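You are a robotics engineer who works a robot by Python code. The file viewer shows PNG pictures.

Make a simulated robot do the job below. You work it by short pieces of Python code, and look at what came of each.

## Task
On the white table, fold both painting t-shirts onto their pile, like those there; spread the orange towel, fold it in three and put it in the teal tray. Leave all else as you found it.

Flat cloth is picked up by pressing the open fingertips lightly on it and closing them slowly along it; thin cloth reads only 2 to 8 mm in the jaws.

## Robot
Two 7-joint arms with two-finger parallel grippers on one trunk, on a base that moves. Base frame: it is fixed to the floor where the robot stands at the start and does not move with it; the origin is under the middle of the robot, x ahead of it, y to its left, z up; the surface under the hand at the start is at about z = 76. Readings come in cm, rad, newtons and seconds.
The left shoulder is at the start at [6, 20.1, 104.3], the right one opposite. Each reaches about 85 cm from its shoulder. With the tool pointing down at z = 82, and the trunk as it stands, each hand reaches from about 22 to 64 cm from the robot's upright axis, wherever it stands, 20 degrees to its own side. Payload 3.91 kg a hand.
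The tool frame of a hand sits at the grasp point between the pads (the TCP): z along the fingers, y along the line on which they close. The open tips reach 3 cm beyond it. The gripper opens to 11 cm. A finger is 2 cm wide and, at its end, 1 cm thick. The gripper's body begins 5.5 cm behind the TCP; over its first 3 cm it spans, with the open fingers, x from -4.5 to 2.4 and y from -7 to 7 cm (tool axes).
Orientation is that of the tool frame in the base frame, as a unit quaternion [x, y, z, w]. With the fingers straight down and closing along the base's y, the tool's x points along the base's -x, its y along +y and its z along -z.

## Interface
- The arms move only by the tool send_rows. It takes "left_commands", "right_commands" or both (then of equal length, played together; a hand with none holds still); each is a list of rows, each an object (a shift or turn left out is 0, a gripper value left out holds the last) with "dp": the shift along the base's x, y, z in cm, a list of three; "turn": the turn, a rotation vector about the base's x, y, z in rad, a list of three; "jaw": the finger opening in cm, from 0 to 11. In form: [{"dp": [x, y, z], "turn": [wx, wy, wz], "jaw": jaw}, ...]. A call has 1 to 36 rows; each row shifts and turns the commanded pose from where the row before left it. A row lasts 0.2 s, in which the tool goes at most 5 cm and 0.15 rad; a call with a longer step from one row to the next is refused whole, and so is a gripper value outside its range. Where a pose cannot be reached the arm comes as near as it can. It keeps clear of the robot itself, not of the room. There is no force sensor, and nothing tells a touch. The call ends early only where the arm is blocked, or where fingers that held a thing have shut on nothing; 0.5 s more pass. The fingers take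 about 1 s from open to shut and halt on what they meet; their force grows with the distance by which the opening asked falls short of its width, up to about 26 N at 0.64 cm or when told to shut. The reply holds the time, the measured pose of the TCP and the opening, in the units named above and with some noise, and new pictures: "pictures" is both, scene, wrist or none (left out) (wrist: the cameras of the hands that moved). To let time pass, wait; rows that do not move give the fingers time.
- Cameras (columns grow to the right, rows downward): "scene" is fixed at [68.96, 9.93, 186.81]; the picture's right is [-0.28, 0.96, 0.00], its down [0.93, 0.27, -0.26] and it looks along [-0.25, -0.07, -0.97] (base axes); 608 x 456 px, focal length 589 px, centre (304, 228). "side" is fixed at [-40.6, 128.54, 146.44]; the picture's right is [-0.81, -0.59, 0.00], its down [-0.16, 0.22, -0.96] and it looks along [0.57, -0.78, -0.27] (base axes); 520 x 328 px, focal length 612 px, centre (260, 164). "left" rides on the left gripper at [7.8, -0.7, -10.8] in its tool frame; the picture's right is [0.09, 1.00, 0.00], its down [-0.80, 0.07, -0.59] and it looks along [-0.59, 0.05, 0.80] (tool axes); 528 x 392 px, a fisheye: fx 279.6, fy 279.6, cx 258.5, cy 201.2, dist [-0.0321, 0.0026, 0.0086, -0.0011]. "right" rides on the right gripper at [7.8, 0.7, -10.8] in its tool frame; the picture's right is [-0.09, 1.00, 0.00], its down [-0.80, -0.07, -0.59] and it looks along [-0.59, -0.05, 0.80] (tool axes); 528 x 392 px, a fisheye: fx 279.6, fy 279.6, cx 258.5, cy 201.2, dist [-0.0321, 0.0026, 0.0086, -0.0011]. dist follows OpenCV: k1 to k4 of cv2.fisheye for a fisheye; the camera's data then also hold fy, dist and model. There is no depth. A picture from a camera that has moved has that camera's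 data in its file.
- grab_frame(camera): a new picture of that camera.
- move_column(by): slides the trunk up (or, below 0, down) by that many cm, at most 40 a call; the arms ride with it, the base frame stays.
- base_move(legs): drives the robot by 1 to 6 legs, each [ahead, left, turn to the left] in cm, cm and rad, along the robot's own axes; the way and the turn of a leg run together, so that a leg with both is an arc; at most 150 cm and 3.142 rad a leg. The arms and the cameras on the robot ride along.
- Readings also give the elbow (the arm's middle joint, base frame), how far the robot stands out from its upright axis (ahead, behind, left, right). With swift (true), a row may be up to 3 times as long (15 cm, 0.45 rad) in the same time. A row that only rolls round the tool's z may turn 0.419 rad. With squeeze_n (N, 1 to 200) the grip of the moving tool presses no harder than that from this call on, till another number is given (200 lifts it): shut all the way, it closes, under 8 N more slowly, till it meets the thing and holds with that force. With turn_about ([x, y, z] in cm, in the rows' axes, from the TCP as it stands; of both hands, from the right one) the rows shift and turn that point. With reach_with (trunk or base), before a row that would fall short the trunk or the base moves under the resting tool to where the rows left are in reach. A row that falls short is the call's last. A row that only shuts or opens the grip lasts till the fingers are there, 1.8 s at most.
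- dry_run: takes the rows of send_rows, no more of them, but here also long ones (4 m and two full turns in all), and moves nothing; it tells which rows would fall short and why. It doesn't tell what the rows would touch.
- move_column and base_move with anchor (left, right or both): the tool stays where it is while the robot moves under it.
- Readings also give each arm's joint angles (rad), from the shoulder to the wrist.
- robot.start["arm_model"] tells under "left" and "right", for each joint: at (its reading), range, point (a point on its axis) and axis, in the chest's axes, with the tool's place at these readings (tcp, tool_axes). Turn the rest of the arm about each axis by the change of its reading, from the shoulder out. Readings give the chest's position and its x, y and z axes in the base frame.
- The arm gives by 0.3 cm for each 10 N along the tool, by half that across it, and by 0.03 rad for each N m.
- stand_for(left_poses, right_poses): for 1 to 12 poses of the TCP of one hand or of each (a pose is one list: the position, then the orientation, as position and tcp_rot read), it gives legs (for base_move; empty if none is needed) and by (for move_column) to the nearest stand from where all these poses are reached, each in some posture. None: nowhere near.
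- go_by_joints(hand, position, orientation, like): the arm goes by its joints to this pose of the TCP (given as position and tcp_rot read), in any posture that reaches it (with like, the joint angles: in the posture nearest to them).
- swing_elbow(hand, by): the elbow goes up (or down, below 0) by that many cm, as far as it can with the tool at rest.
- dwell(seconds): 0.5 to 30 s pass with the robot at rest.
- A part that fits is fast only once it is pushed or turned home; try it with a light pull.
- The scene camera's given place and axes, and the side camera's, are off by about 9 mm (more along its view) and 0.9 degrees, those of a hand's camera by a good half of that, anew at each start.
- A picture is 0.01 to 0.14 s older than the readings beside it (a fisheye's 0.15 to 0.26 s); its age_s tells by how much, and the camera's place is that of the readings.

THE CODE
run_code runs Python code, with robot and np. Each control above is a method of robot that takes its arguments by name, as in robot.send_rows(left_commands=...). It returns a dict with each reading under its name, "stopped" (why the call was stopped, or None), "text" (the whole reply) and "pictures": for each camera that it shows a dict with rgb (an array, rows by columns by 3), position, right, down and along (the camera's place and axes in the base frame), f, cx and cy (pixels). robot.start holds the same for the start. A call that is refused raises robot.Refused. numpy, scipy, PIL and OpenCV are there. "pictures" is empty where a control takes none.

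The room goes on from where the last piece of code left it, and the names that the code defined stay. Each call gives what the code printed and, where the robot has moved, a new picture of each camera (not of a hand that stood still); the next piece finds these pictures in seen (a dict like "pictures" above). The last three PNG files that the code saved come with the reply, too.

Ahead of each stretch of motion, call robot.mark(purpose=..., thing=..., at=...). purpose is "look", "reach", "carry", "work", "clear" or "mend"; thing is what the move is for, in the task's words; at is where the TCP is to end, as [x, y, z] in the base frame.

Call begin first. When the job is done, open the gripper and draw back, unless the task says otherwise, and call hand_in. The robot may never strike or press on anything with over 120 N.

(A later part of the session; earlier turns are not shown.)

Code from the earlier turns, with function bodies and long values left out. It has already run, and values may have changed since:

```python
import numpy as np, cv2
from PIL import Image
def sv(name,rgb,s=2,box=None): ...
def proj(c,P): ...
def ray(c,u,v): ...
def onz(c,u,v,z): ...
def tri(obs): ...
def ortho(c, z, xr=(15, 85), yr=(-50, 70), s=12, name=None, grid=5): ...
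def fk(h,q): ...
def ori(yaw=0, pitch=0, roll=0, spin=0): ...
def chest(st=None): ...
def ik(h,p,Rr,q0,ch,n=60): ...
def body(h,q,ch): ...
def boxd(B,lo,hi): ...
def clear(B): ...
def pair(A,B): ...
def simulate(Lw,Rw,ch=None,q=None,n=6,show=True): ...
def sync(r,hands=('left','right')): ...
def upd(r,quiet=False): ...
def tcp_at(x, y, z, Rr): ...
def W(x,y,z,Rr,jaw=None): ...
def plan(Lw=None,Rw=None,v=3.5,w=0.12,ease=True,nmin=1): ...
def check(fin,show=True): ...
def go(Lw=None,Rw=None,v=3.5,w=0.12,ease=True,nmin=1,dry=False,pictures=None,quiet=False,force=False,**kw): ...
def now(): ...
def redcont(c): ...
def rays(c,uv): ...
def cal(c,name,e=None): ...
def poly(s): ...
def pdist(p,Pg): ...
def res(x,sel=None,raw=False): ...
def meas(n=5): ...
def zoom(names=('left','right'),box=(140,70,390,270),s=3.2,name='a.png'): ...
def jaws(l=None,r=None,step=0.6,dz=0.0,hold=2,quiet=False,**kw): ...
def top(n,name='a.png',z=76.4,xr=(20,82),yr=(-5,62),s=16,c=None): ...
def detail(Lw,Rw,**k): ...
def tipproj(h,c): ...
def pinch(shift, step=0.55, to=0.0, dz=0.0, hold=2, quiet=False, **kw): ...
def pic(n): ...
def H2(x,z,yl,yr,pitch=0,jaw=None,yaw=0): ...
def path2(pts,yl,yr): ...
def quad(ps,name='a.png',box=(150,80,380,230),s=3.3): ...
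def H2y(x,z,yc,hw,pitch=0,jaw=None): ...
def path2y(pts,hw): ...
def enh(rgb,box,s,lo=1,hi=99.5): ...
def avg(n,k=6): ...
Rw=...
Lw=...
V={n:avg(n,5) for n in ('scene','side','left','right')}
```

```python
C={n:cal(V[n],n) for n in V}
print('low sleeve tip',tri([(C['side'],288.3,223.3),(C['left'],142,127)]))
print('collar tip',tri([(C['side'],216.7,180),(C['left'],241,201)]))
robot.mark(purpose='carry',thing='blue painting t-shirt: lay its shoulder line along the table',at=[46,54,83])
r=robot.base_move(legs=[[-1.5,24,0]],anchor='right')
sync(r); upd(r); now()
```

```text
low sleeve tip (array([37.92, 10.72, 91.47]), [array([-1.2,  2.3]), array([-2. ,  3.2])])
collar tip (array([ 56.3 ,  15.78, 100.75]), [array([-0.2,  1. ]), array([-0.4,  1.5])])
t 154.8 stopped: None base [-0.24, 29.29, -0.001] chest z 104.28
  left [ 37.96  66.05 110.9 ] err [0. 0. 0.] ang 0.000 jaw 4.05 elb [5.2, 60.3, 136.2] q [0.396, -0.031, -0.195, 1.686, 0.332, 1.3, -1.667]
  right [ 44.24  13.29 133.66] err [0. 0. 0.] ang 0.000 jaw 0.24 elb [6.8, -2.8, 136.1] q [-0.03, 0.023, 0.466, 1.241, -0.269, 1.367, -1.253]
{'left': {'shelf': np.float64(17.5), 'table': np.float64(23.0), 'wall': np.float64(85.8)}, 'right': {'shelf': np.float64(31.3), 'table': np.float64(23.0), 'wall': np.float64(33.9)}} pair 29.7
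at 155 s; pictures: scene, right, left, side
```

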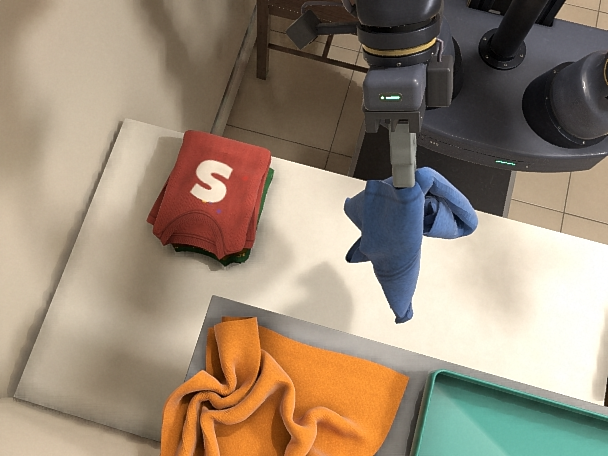

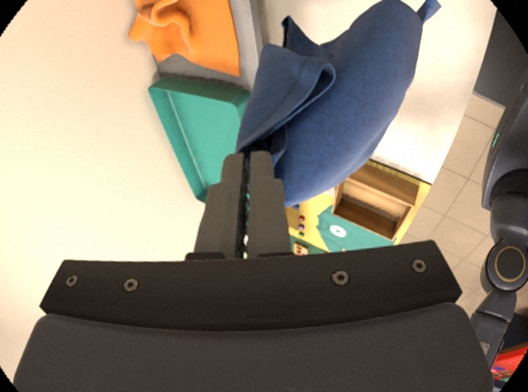

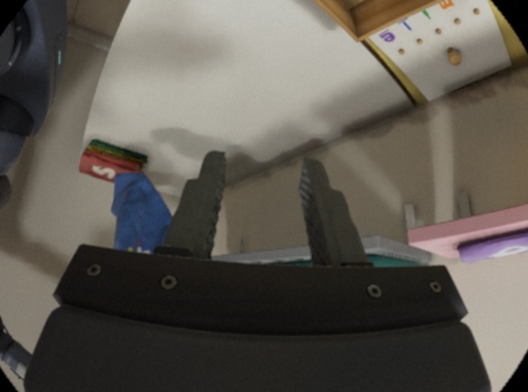

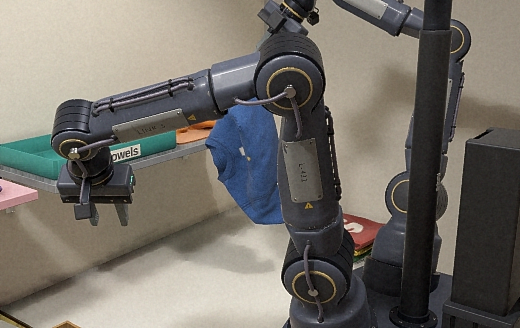

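```python
Rw=[W(43.5,7,125,ori(spin=65,pitch=34,yaw=20)),W(43,12,116,ori(spin=65,pitch=28,yaw=18)),W(42.5,24,105,ori(spin=60,pitch=22,yaw=18)),W(42,38,92,ori(spin=50,pitch=18,yaw=22)),W(42,51,79.5,ori(spin=35,pitch=18,yaw=30))]
go(None,Rw,v=3,dry=True)
go(None,Rw,v=3); now()
```

```text
rows 26 {'r_ikerr': 0.0}
dry: every row is in reach
rows 26 {'r_ikerr': 0.0}
t 161.1 stopped: None base [-0.23, 29.28, -0.001] chest z 104.3
  left [ 37.97  66.11 110.88] err [ 0.01  0.06 -0.02] ang 0.003 jaw 4.05 elb [5.1, 60.3, 136.2] q [0.396, -0.033, -0.194, 1.689, 0.33, 1.299, -1.665]
  right [41.59 51.46 82.58] err [ 0.    0.04 -0.03] ang 0.006 jaw 0.24 elb [30.5, 24.4, 121.6] q [-0.702, 1.243, 0.279, 1.41, -1.009, 0.714, 0.452]
{'left': {'shelf': np.float64(17.4), 'table': np.float64(23.0), 'wall': np.float64(85.9)}, 'right': {'shelf': np.float64(19.5), 'table': np.float64(10.3), 'wall': np.float64(45.6)}} pair 16.6
at 161 s; pictures: scene, right, side
```

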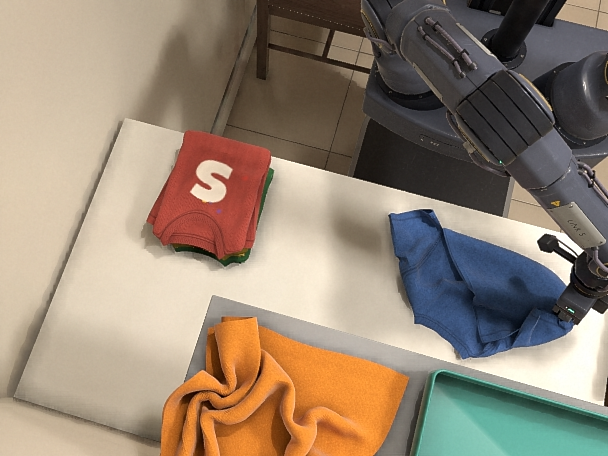

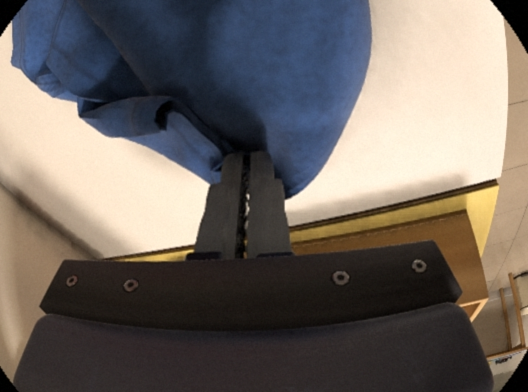

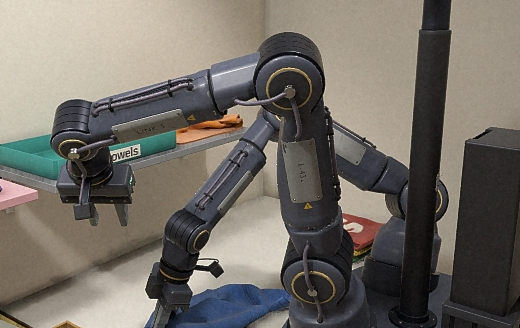

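```python
robot.mark(purpose='clear',thing='blue painting t-shirt: let go of the cuff',at=list(tcp_at(44,15,95,ori(pitch=15))))
jaws(None,3,step=1.5,hold=1,quiet=True)
Rw=[W(41,50,86,ori(spin=30,pitch=18,yaw=28)),W(40,30,95,ori(pitch=15,yaw=30)),W(42,12,95,ori(pitch=12,yaw=10),3.4)]
Lw=[W(38,66,108,ori(yaw=-52,pitch=33)),W(40,62,103,ori(yaw=-35,pitch=22)),W(44,52,97,ori(yaw=-15,pitch=12),3.4)]
go(Lw,Rw,v=3.6); now()
V={n:avg(n,5) for n in ('scene','side','left','right')}
C={n:cal(V[n],n) for n in V}
def enh2(im,lo=0.5,hi=99.7):
    im=im.astype(np.float32); m=im[...,2]>im[...,0]*1.2
    g=im[...,2]; a,b=np.percentile(g[m],[lo,hi])
    o=np.clip((g-a*0.7)/(b-a*0.7),0,1)*255
    return np.where(m[...,None],np.stack([o*0.62,o*0.8,o],-1),im).astype(np.uint8)
def topb(n,name,z=77,xr=(24,62),yr=(10,60),s=26,c=None):
    c=dict(c or C[n]); c['rgb']=enh2(c['rgb']); return ortho(c,z,xr,yr,s,name)
topb('scene','a.png');topb('left','b.png');topb('right','c.png');
```

```text
rows 15 {'l_ikerr': 0.0, 'r_ikerr': 0.0}
t 167.1 stopped: None base [-0.23, 29.28, -0.001] chest z 104.34
  left [ 44.39  51.98 100.14] err [ 0.05  0.07 -0.  ] ang 0.003 jaw 3.46 elb [13.7, 60.7, 135.2] q [0.047, 0.227, 0.11, 1.908, -0.436, 0.86, 0.024]
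  right [42.39 12.22 98.13] err [ 0.04  0.16 -0.01] ang 0.005 jaw 3.32 elb [15.4, -1.9, 135.01] q [-0.049, 0.279, 0.204, 2.007, -0.571, 0.81, 0.417]
{'left': {'shelf': np.float64(10.6), 'table': np.float64(23.1), 'wall': np.float64(85.8)}, 'right': {'shelf': np.float64(13.1), 'table': np.float64(23.1), 'wall': np.float64(34.7)}} pair 24.8
at 167 s; pictures: scene, right, left, side, a.png, b.png, c.png
```

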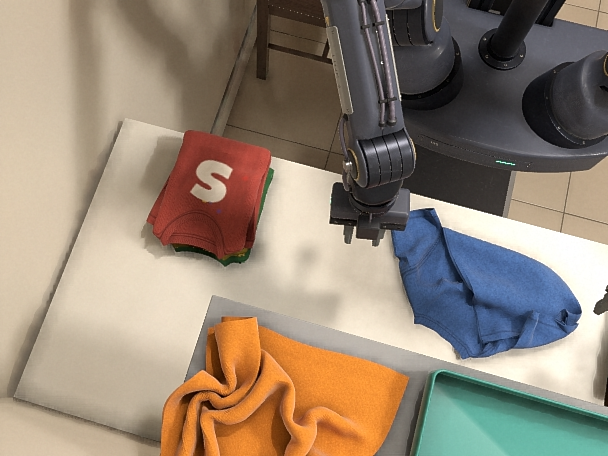

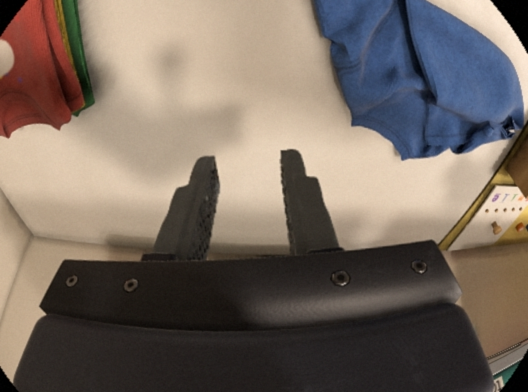

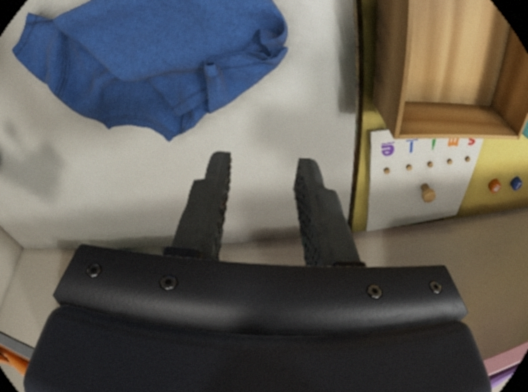

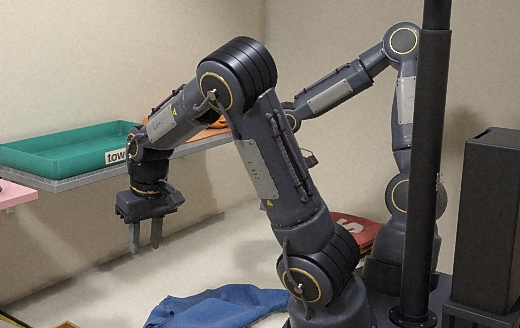

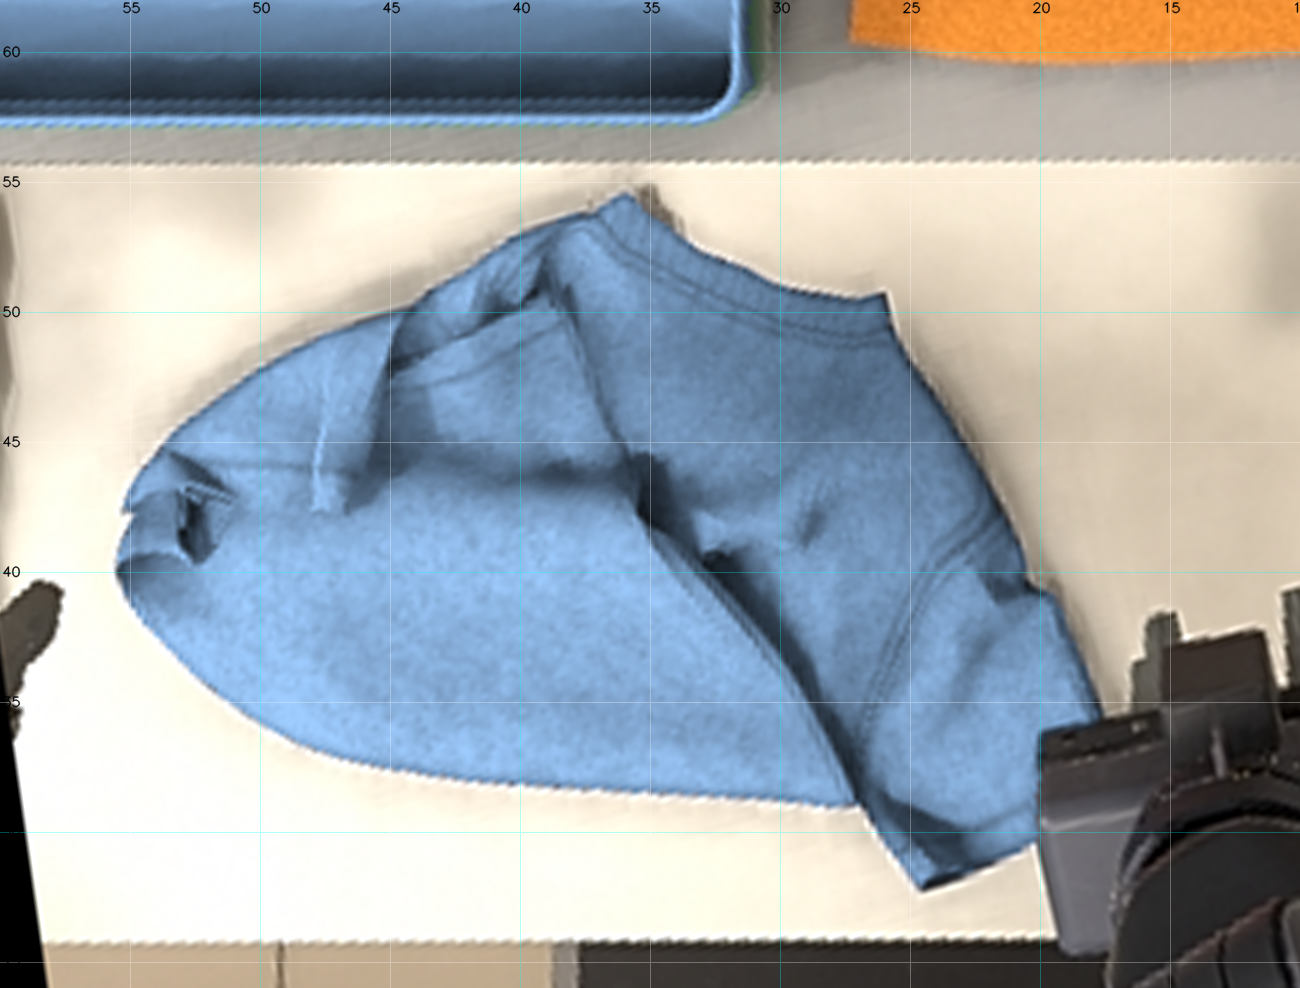

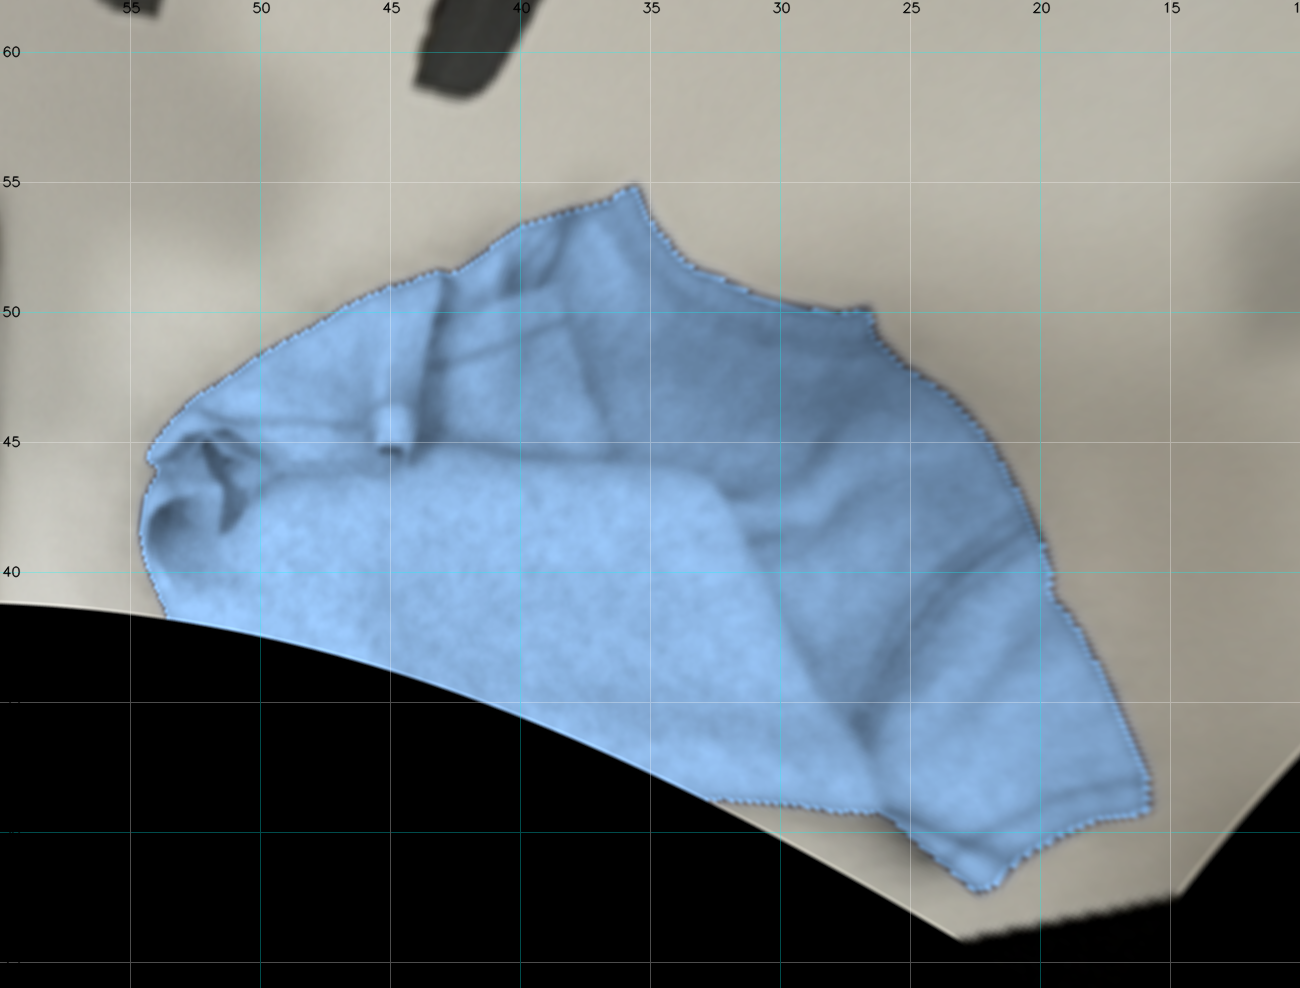

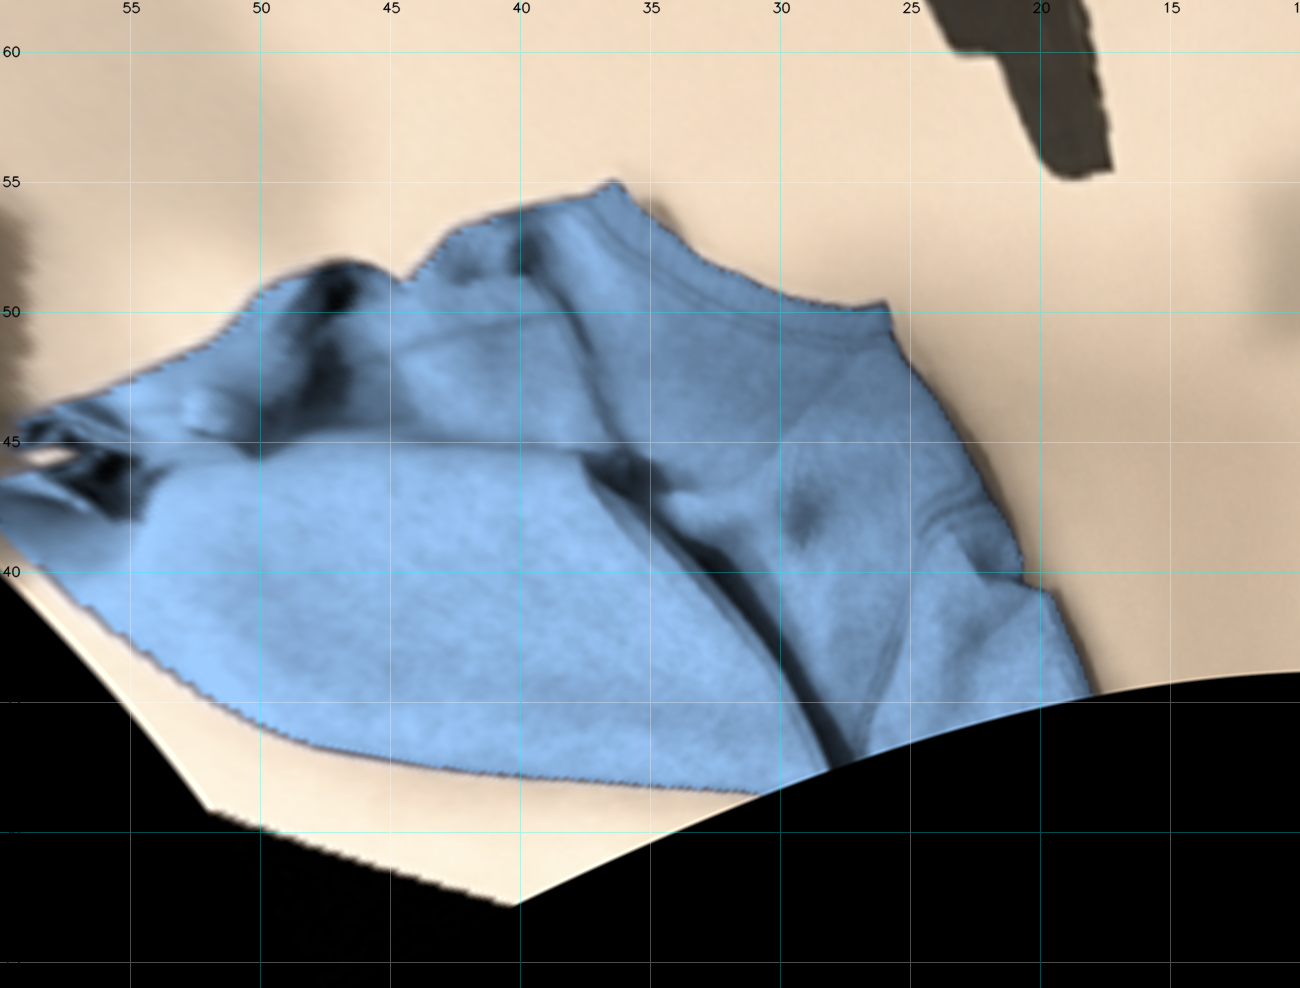

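```python
robot.mark(purpose='reach',thing='blue painting t-shirt: both shoulders',at=[42,22,80])
Lw=[W(51,44.5,86,ori(yaw=-68,pitch=0,spin=0))]
Rw=[W(41.5,21.5,85,ori(yaw=0))]
check(plan(Lw,Rw)[1])
go(Lw,Rw,v=3); now()
V={n:avg(n,5) for n in ('scene','side','left','right')}
Cold=C; C={n:cal(V[n],n) for n in V}
sv('a.png',enh2(V['left']['rgb']),4.5,(100,20,430,270)); sv('b.png',enh2(V['right']['rgb']),4,(130,20,460,270))
sv('c.png',enh2(Cold['scene']['rgb']),9,(450,270,595,370))
```

```text
rows 10 {'l_ikerr': 0.0, 'lshelf': 3.8, 'r_ikerr': 0.0, 'pair': 9.4}
rows 10 {'l_ikerr': 0.0, 'lshelf': 3.8, 'r_ikerr': 0.0, 'pair': 9.4}
t 169.5 stopped: None base [-0.23, 29.28, -0.001] chest z 104.32
  left [51.04 44.57 88.95] err [ 0.04  0.07 -0.05] ang 0.004 jaw 3.46 elb [29.1, 58.0, 127.5] q [0.019, 0.747, 0.223, 1.602, -0.623, 0.962, -0.632]
  right [41.5  21.57 87.96] err [ 0.    0.07 -0.04] ang 0.002 jaw 3.32 elb [27.0, 4.6, 130.6] q [-0.237, 0.691, 0.164, 1.908, -0.627, 0.787, 0.871]
{'left': {'shelf': np.float64(3.8), 'table': np.float64(17.6), 'wall': np.float64(80.0)}, 'right': {'shelf': np.float64(13.4), 'table': np.float64(16.5), 'wall': np.float64(41.3)}} pair 9.5
at 169 s; pictures: scene, right, left, side, a.png, b.png, c.png
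```

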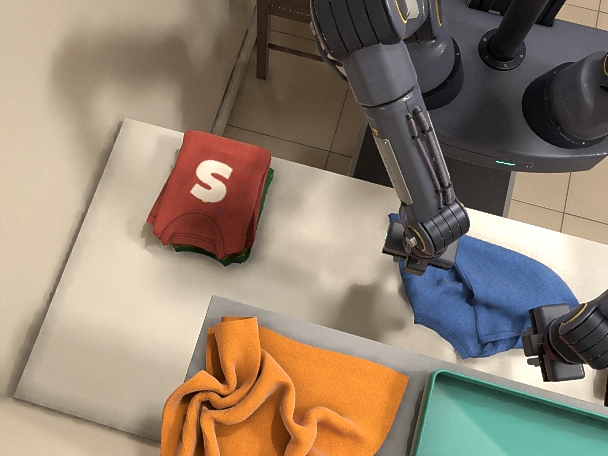

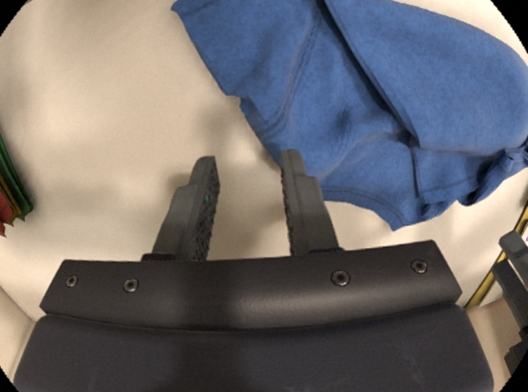

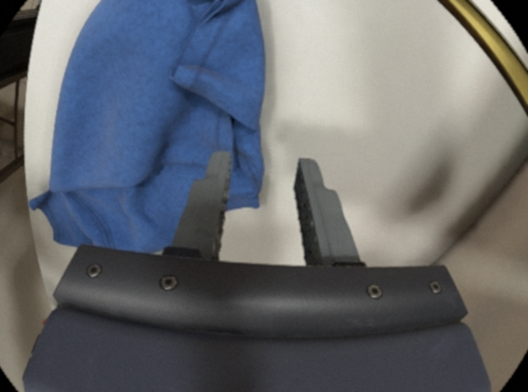

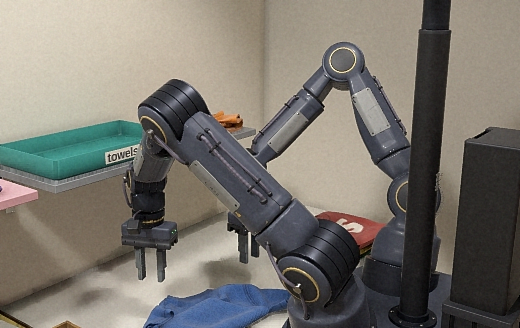

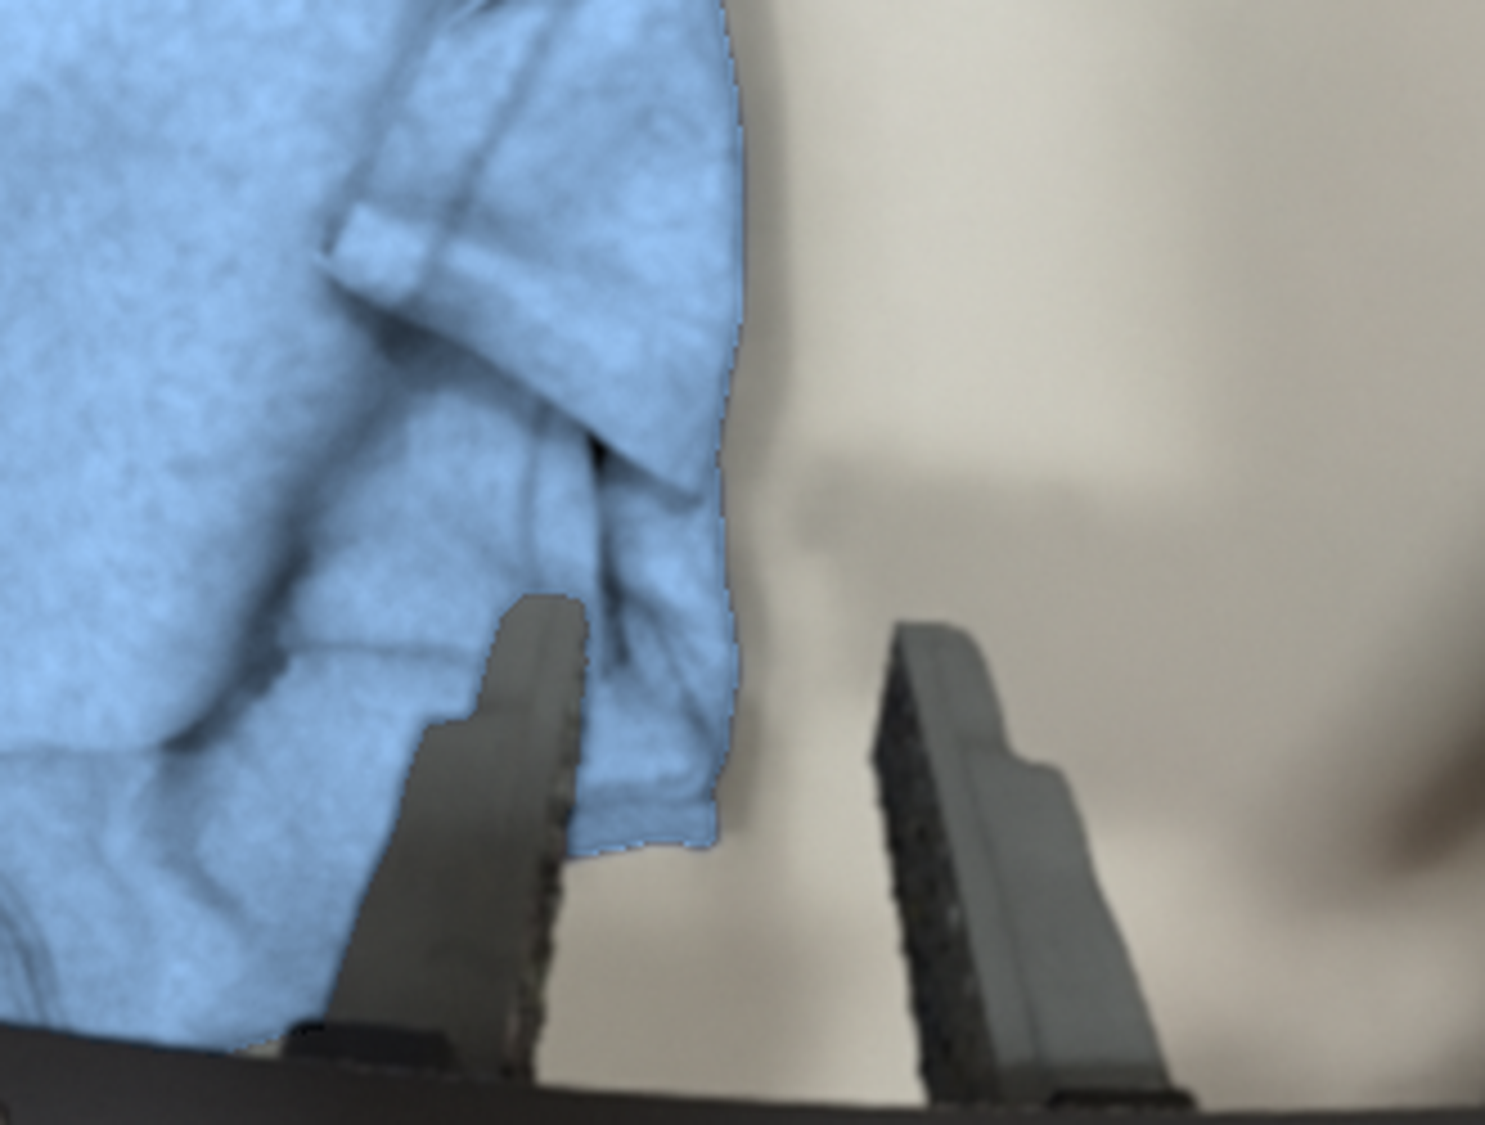

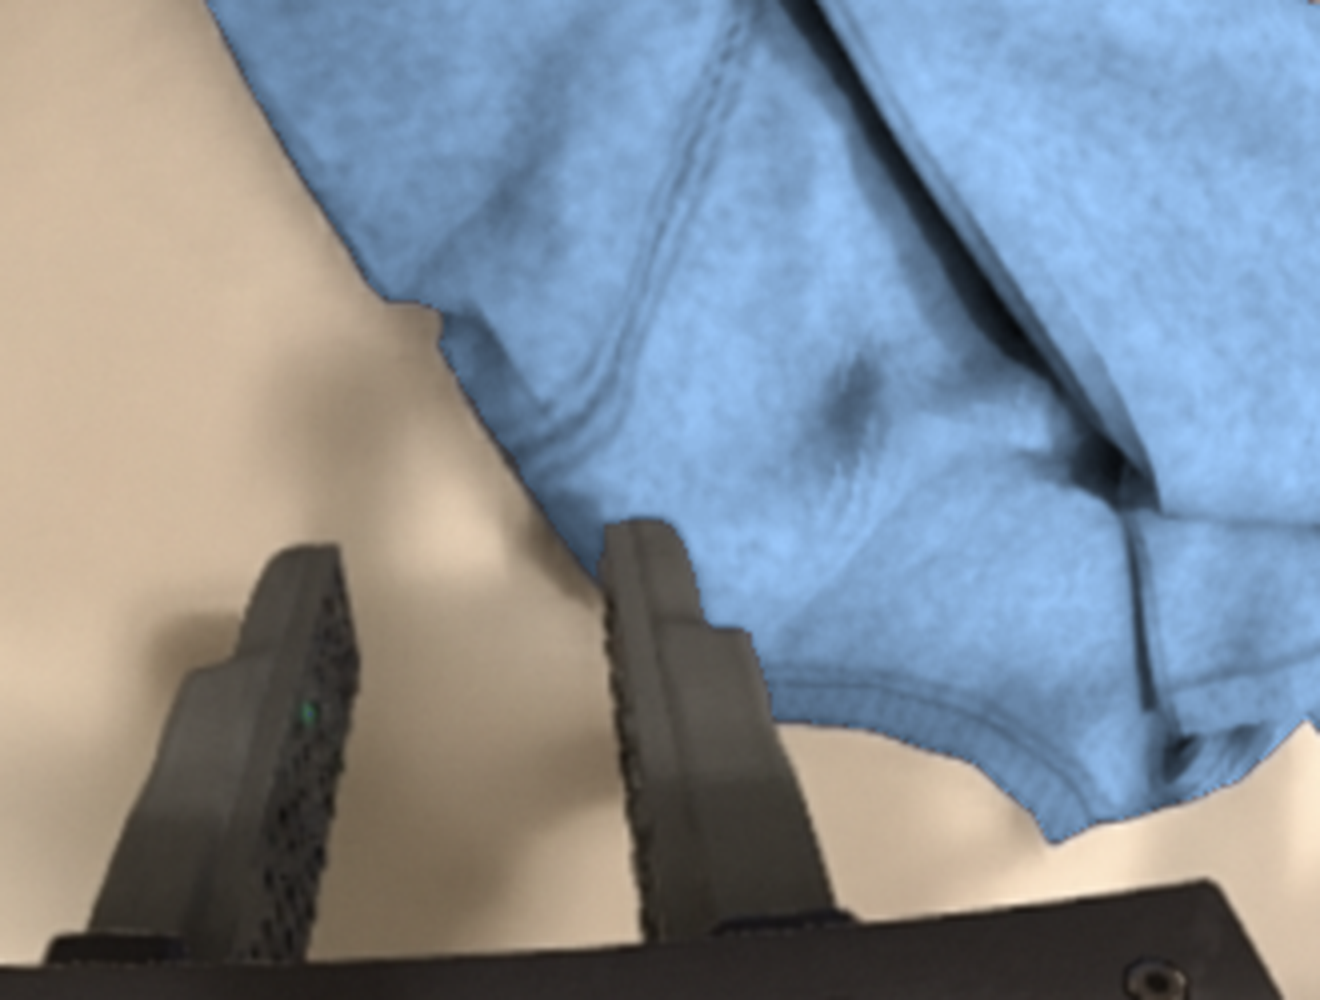

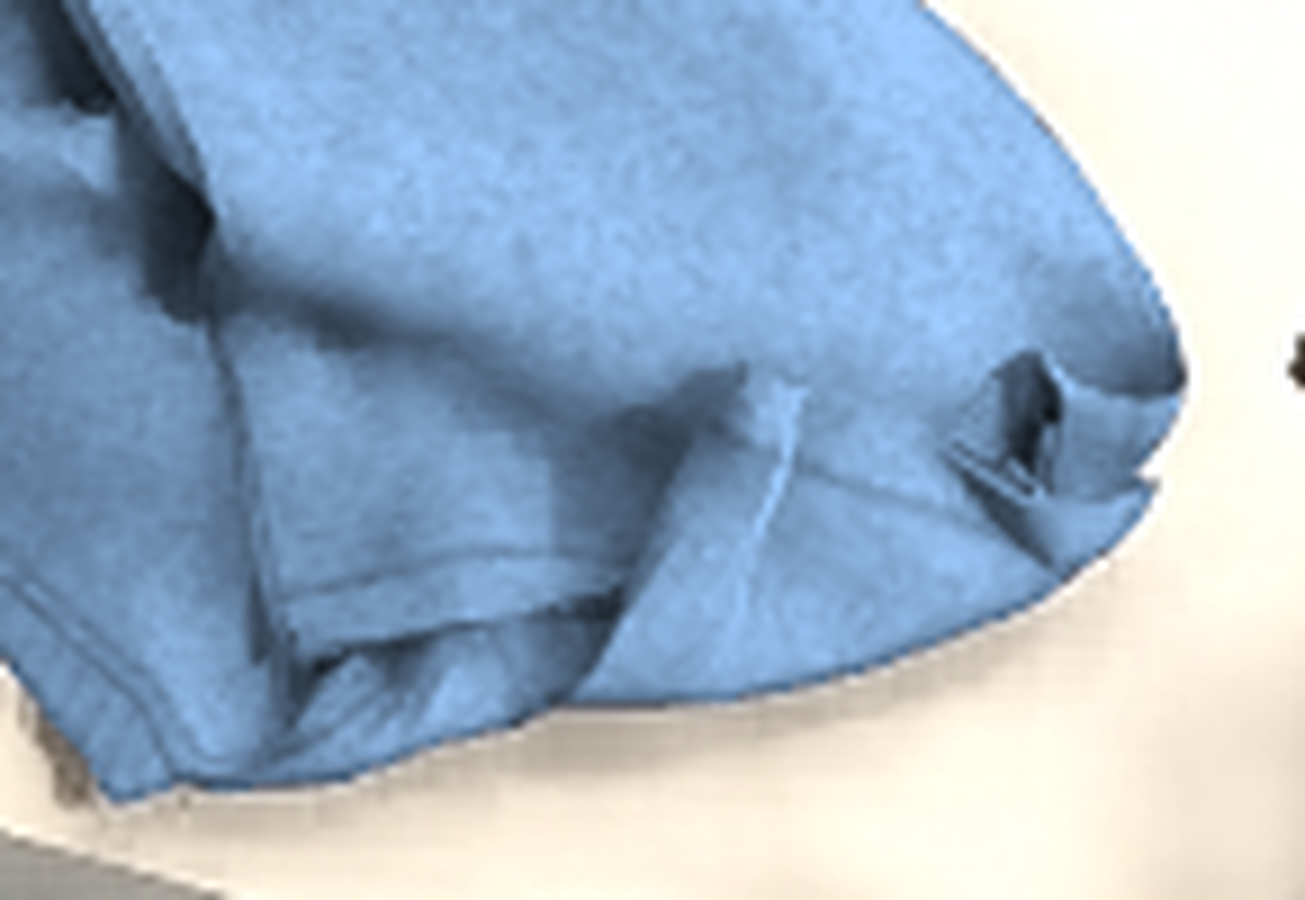

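```python
ims=[topb(n,None,z=76.6,xr=(42,57),yr=(33,50),s=44,c=c) for n,c in (('scene',Cold['scene']),('left',C['left']))]
ims2=[topb(n,None,z=76.6,xr=(35,50),yr=(14,31),s=44,c=c) for n,c in (('scene',Cold['scene']),('right',C['right']))]
Image.fromarray(np.vstack([np.hstack(ims),np.hstack(ims2)])).save('a.png')
```

```text
at 169 s; pictures: a.png
```

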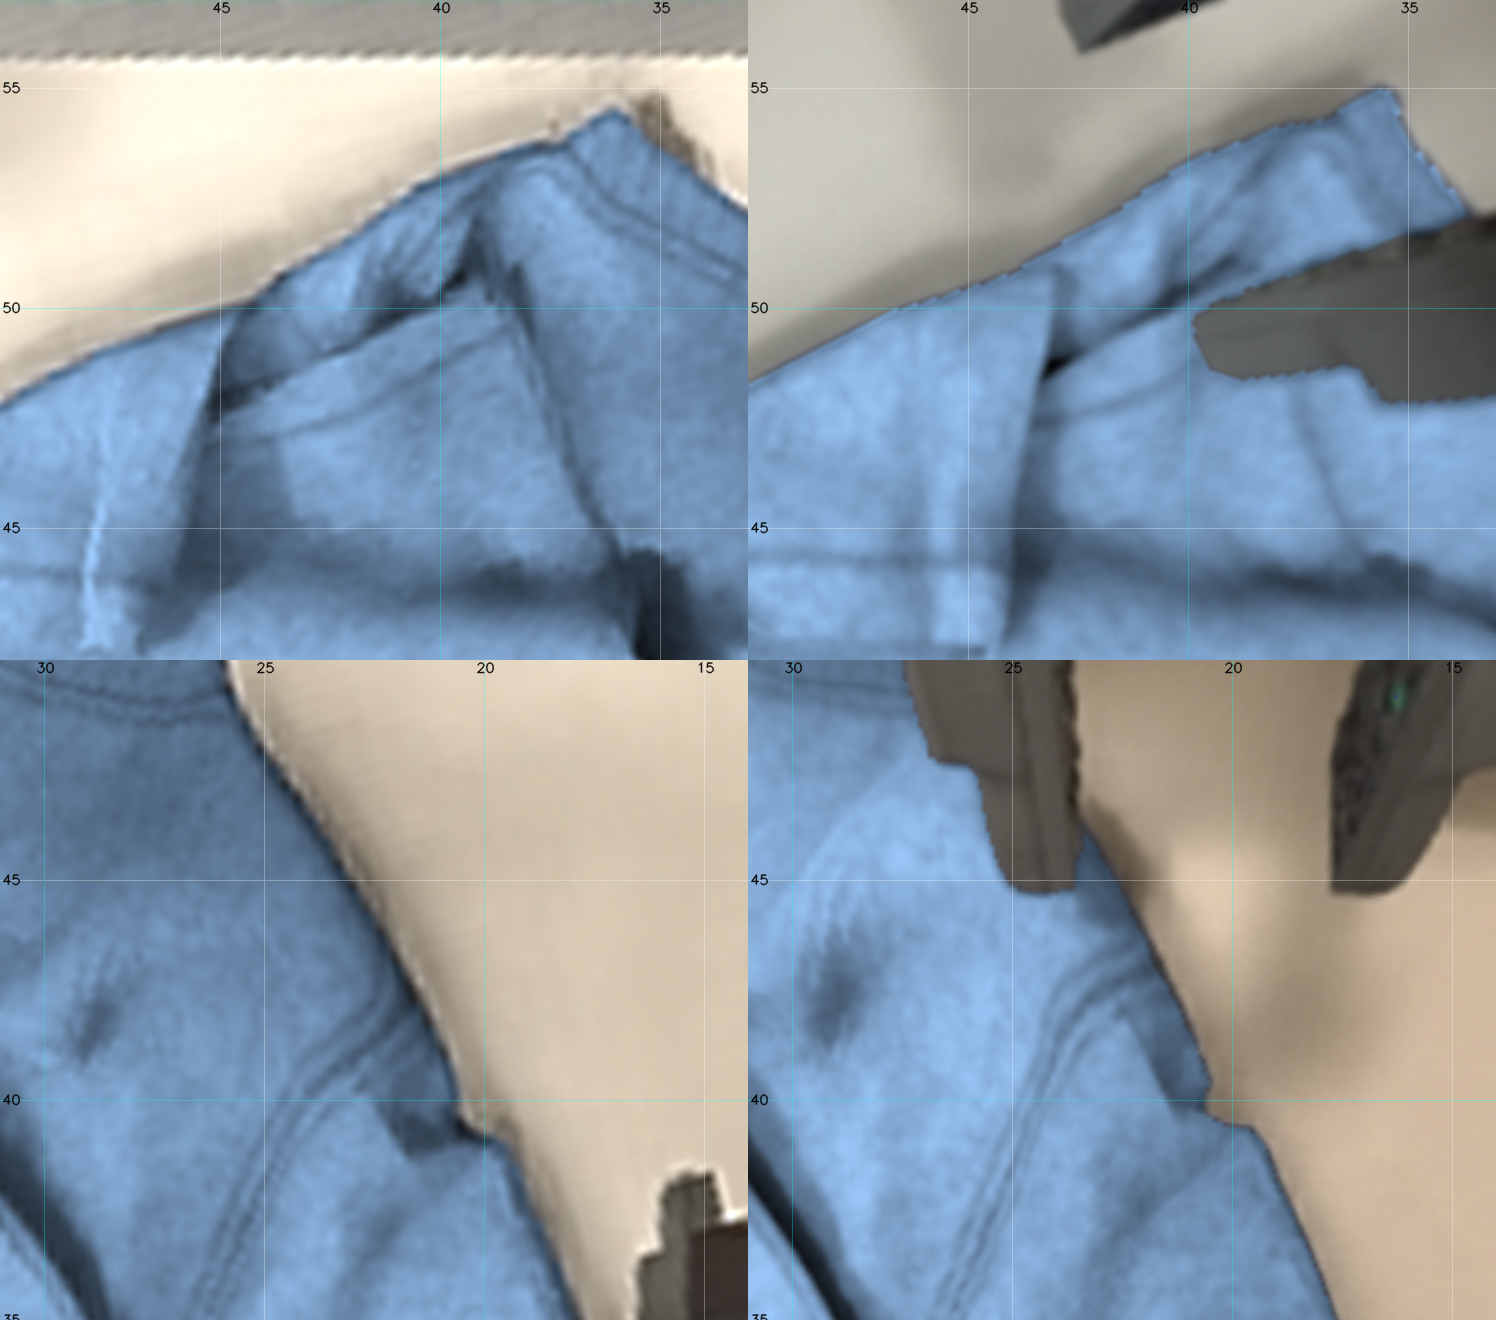

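```python
oa,ob=ori(yaw=30),ori(yaw=-63)
Lw=[W(51.5,41,80,oa,3.0),W(51.5,40.9,76.13,oa)]
Rw=[W(42,22.5,80,ob,3.4),W(42,22.5,76.13,ob)]
mn=check(plan(Lw,Rw,v=[3,1.1])[1])
if mn['pair']>1:
    go(Lw,Rw,v=[3,1.1])
    pa={h:pic(h) for h in ('left','right')}
    quad([pa])
```

```text
rows 20 {'l_ikerr': 0.0, 'lshelf': 3.4, 'ltable': 7.6, 'r_ikerr': 0.0, 'rtable': 7.6, 'pair': 4.8}
rows 20 {'l_ikerr': 0.0, 'lshelf': 3.4, 'ltable': 7.6, 'r_ikerr': 0.0, 'rtable': 7.6, 'pair': 4.8}
t 174.1 stopped: None base [-0.24, 29.28, -0.001] chest z 104.36
  left [51.48 41.   79.42] err [-0.02  0.1   0.29] ang 0.009 jaw 2.97 elb [33.4, 48.5, 124.3] q [-0.264, 0.99, -0.188, 1.562, -0.316, 0.681, 0.932]
  right [42.04 22.58 79.28] err [0.04 0.08 0.15] ang 0.005 jaw 3.35 elb [30.7, 12.6, 127.2] q [-0.433, 0.934, -0.161, 1.868, -0.421, 0.504, 1.813]
at 174 s; pictures: scene, right, left, side, a.png
```

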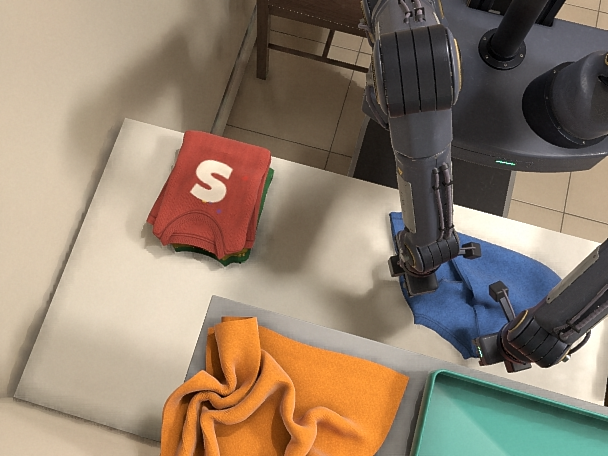

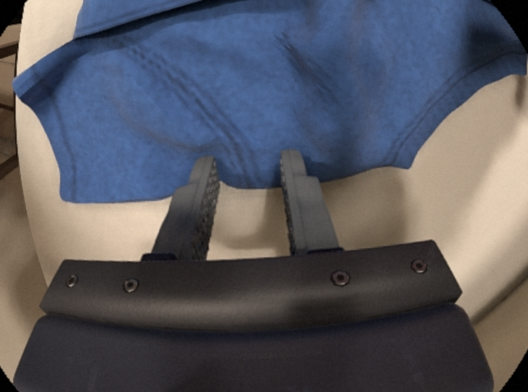

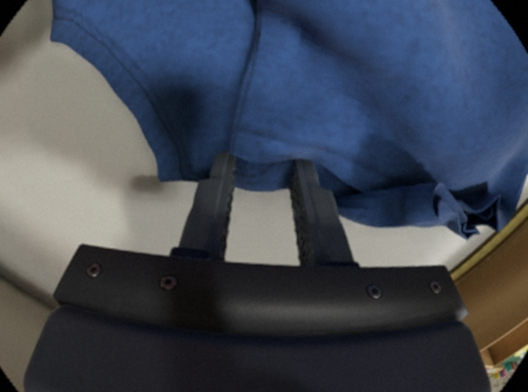

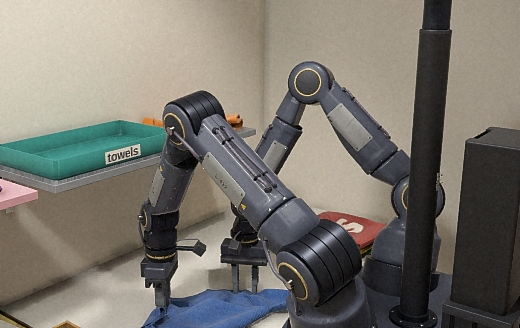

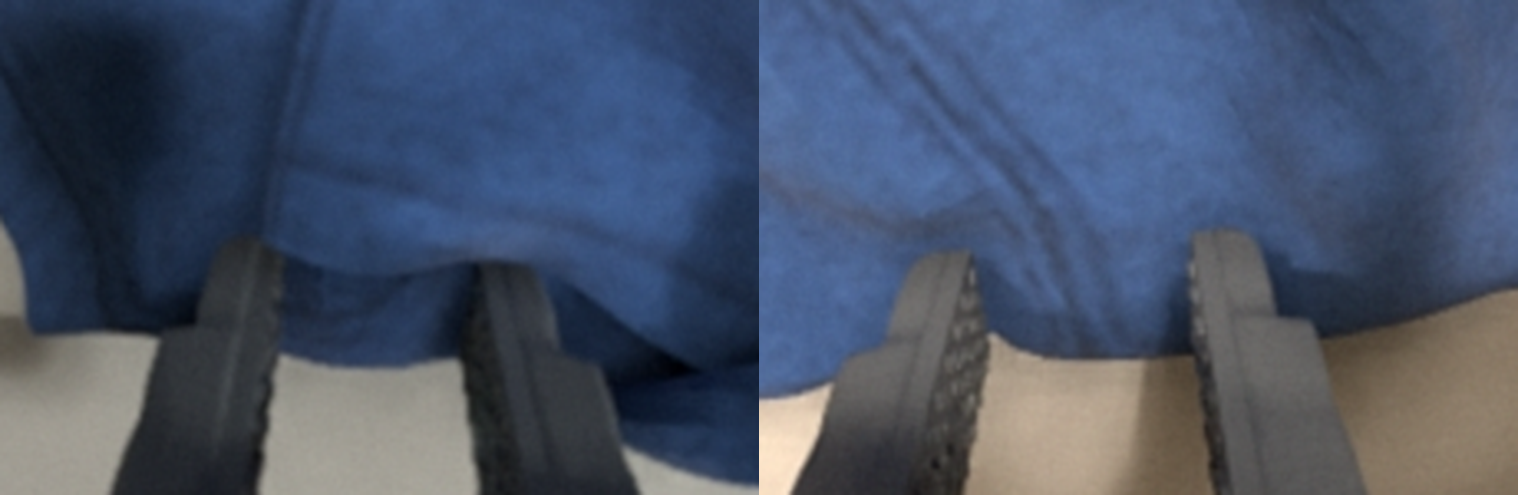

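```python
robot.mark(purpose='work',thing='blue painting t-shirt: pinch both shoulders',at=list(tcp_at(52.05,41.2,76.15,oa)))
go([W(51.7,41.0,76.7,oa),W(52.05,41.2,76.6,oa),W(52.05,41.2,76.15,oa)],None,v=0.5,ease=False)
pa={h:pic(h) for h in ('left','right')}
pinch({'left':[0,0,0],'right':[0,0,0]})
pb={h:pic(h) for h in ('left','right')}
quad([pa,pb])
```

```text
rows 3 {'l_ikerr': 0.0, 'lshelf': 6.1, 'ltable': 7.7, 'rtable': 7.8, 'pair': 5.0}
t 175.0 stopped: None base [-0.23, 29.28, -0.001] chest z 104.36
  left [52.05 41.27 79.45] err [0.   0.07 0.3 ] ang 0.004 jaw 2.94 elb [33.6, 48.8, 124.1] q [-0.251, 0.993, -0.183, 1.543, -0.312, 0.689, 0.92]
  right [42.06 22.57 79.29] err [0.06 0.07 0.16] ang 0.006 jaw 3.32 elb [30.7, 12.6, 127.2] q [-0.433, 0.932, -0.161, 1.868, -0.421, 0.503, 1.813]
t 183.3 stopped: None base [-0.23, 29.28, -0.001] chest z 104.35
  left [52.11 41.3  79.44] err [0.06 0.1  0.29] ang 0.007 jaw 0.51 elb [33.6, 48.8, 124.0] q [-0.248, 0.995, -0.182, 1.536, -0.309, 0.7, 0.918]
  right [42.06 22.64 79.3 ] err [0.06 0.14 0.17] ang 0.003 jaw 0.35 elb [30.7, 12.7, 127.2] q [-0.438, 0.932, -0.162, 1.869, -0.421, 0.501, 1.815]
at 183 s; pictures: scene, right, left, side, a.png
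```

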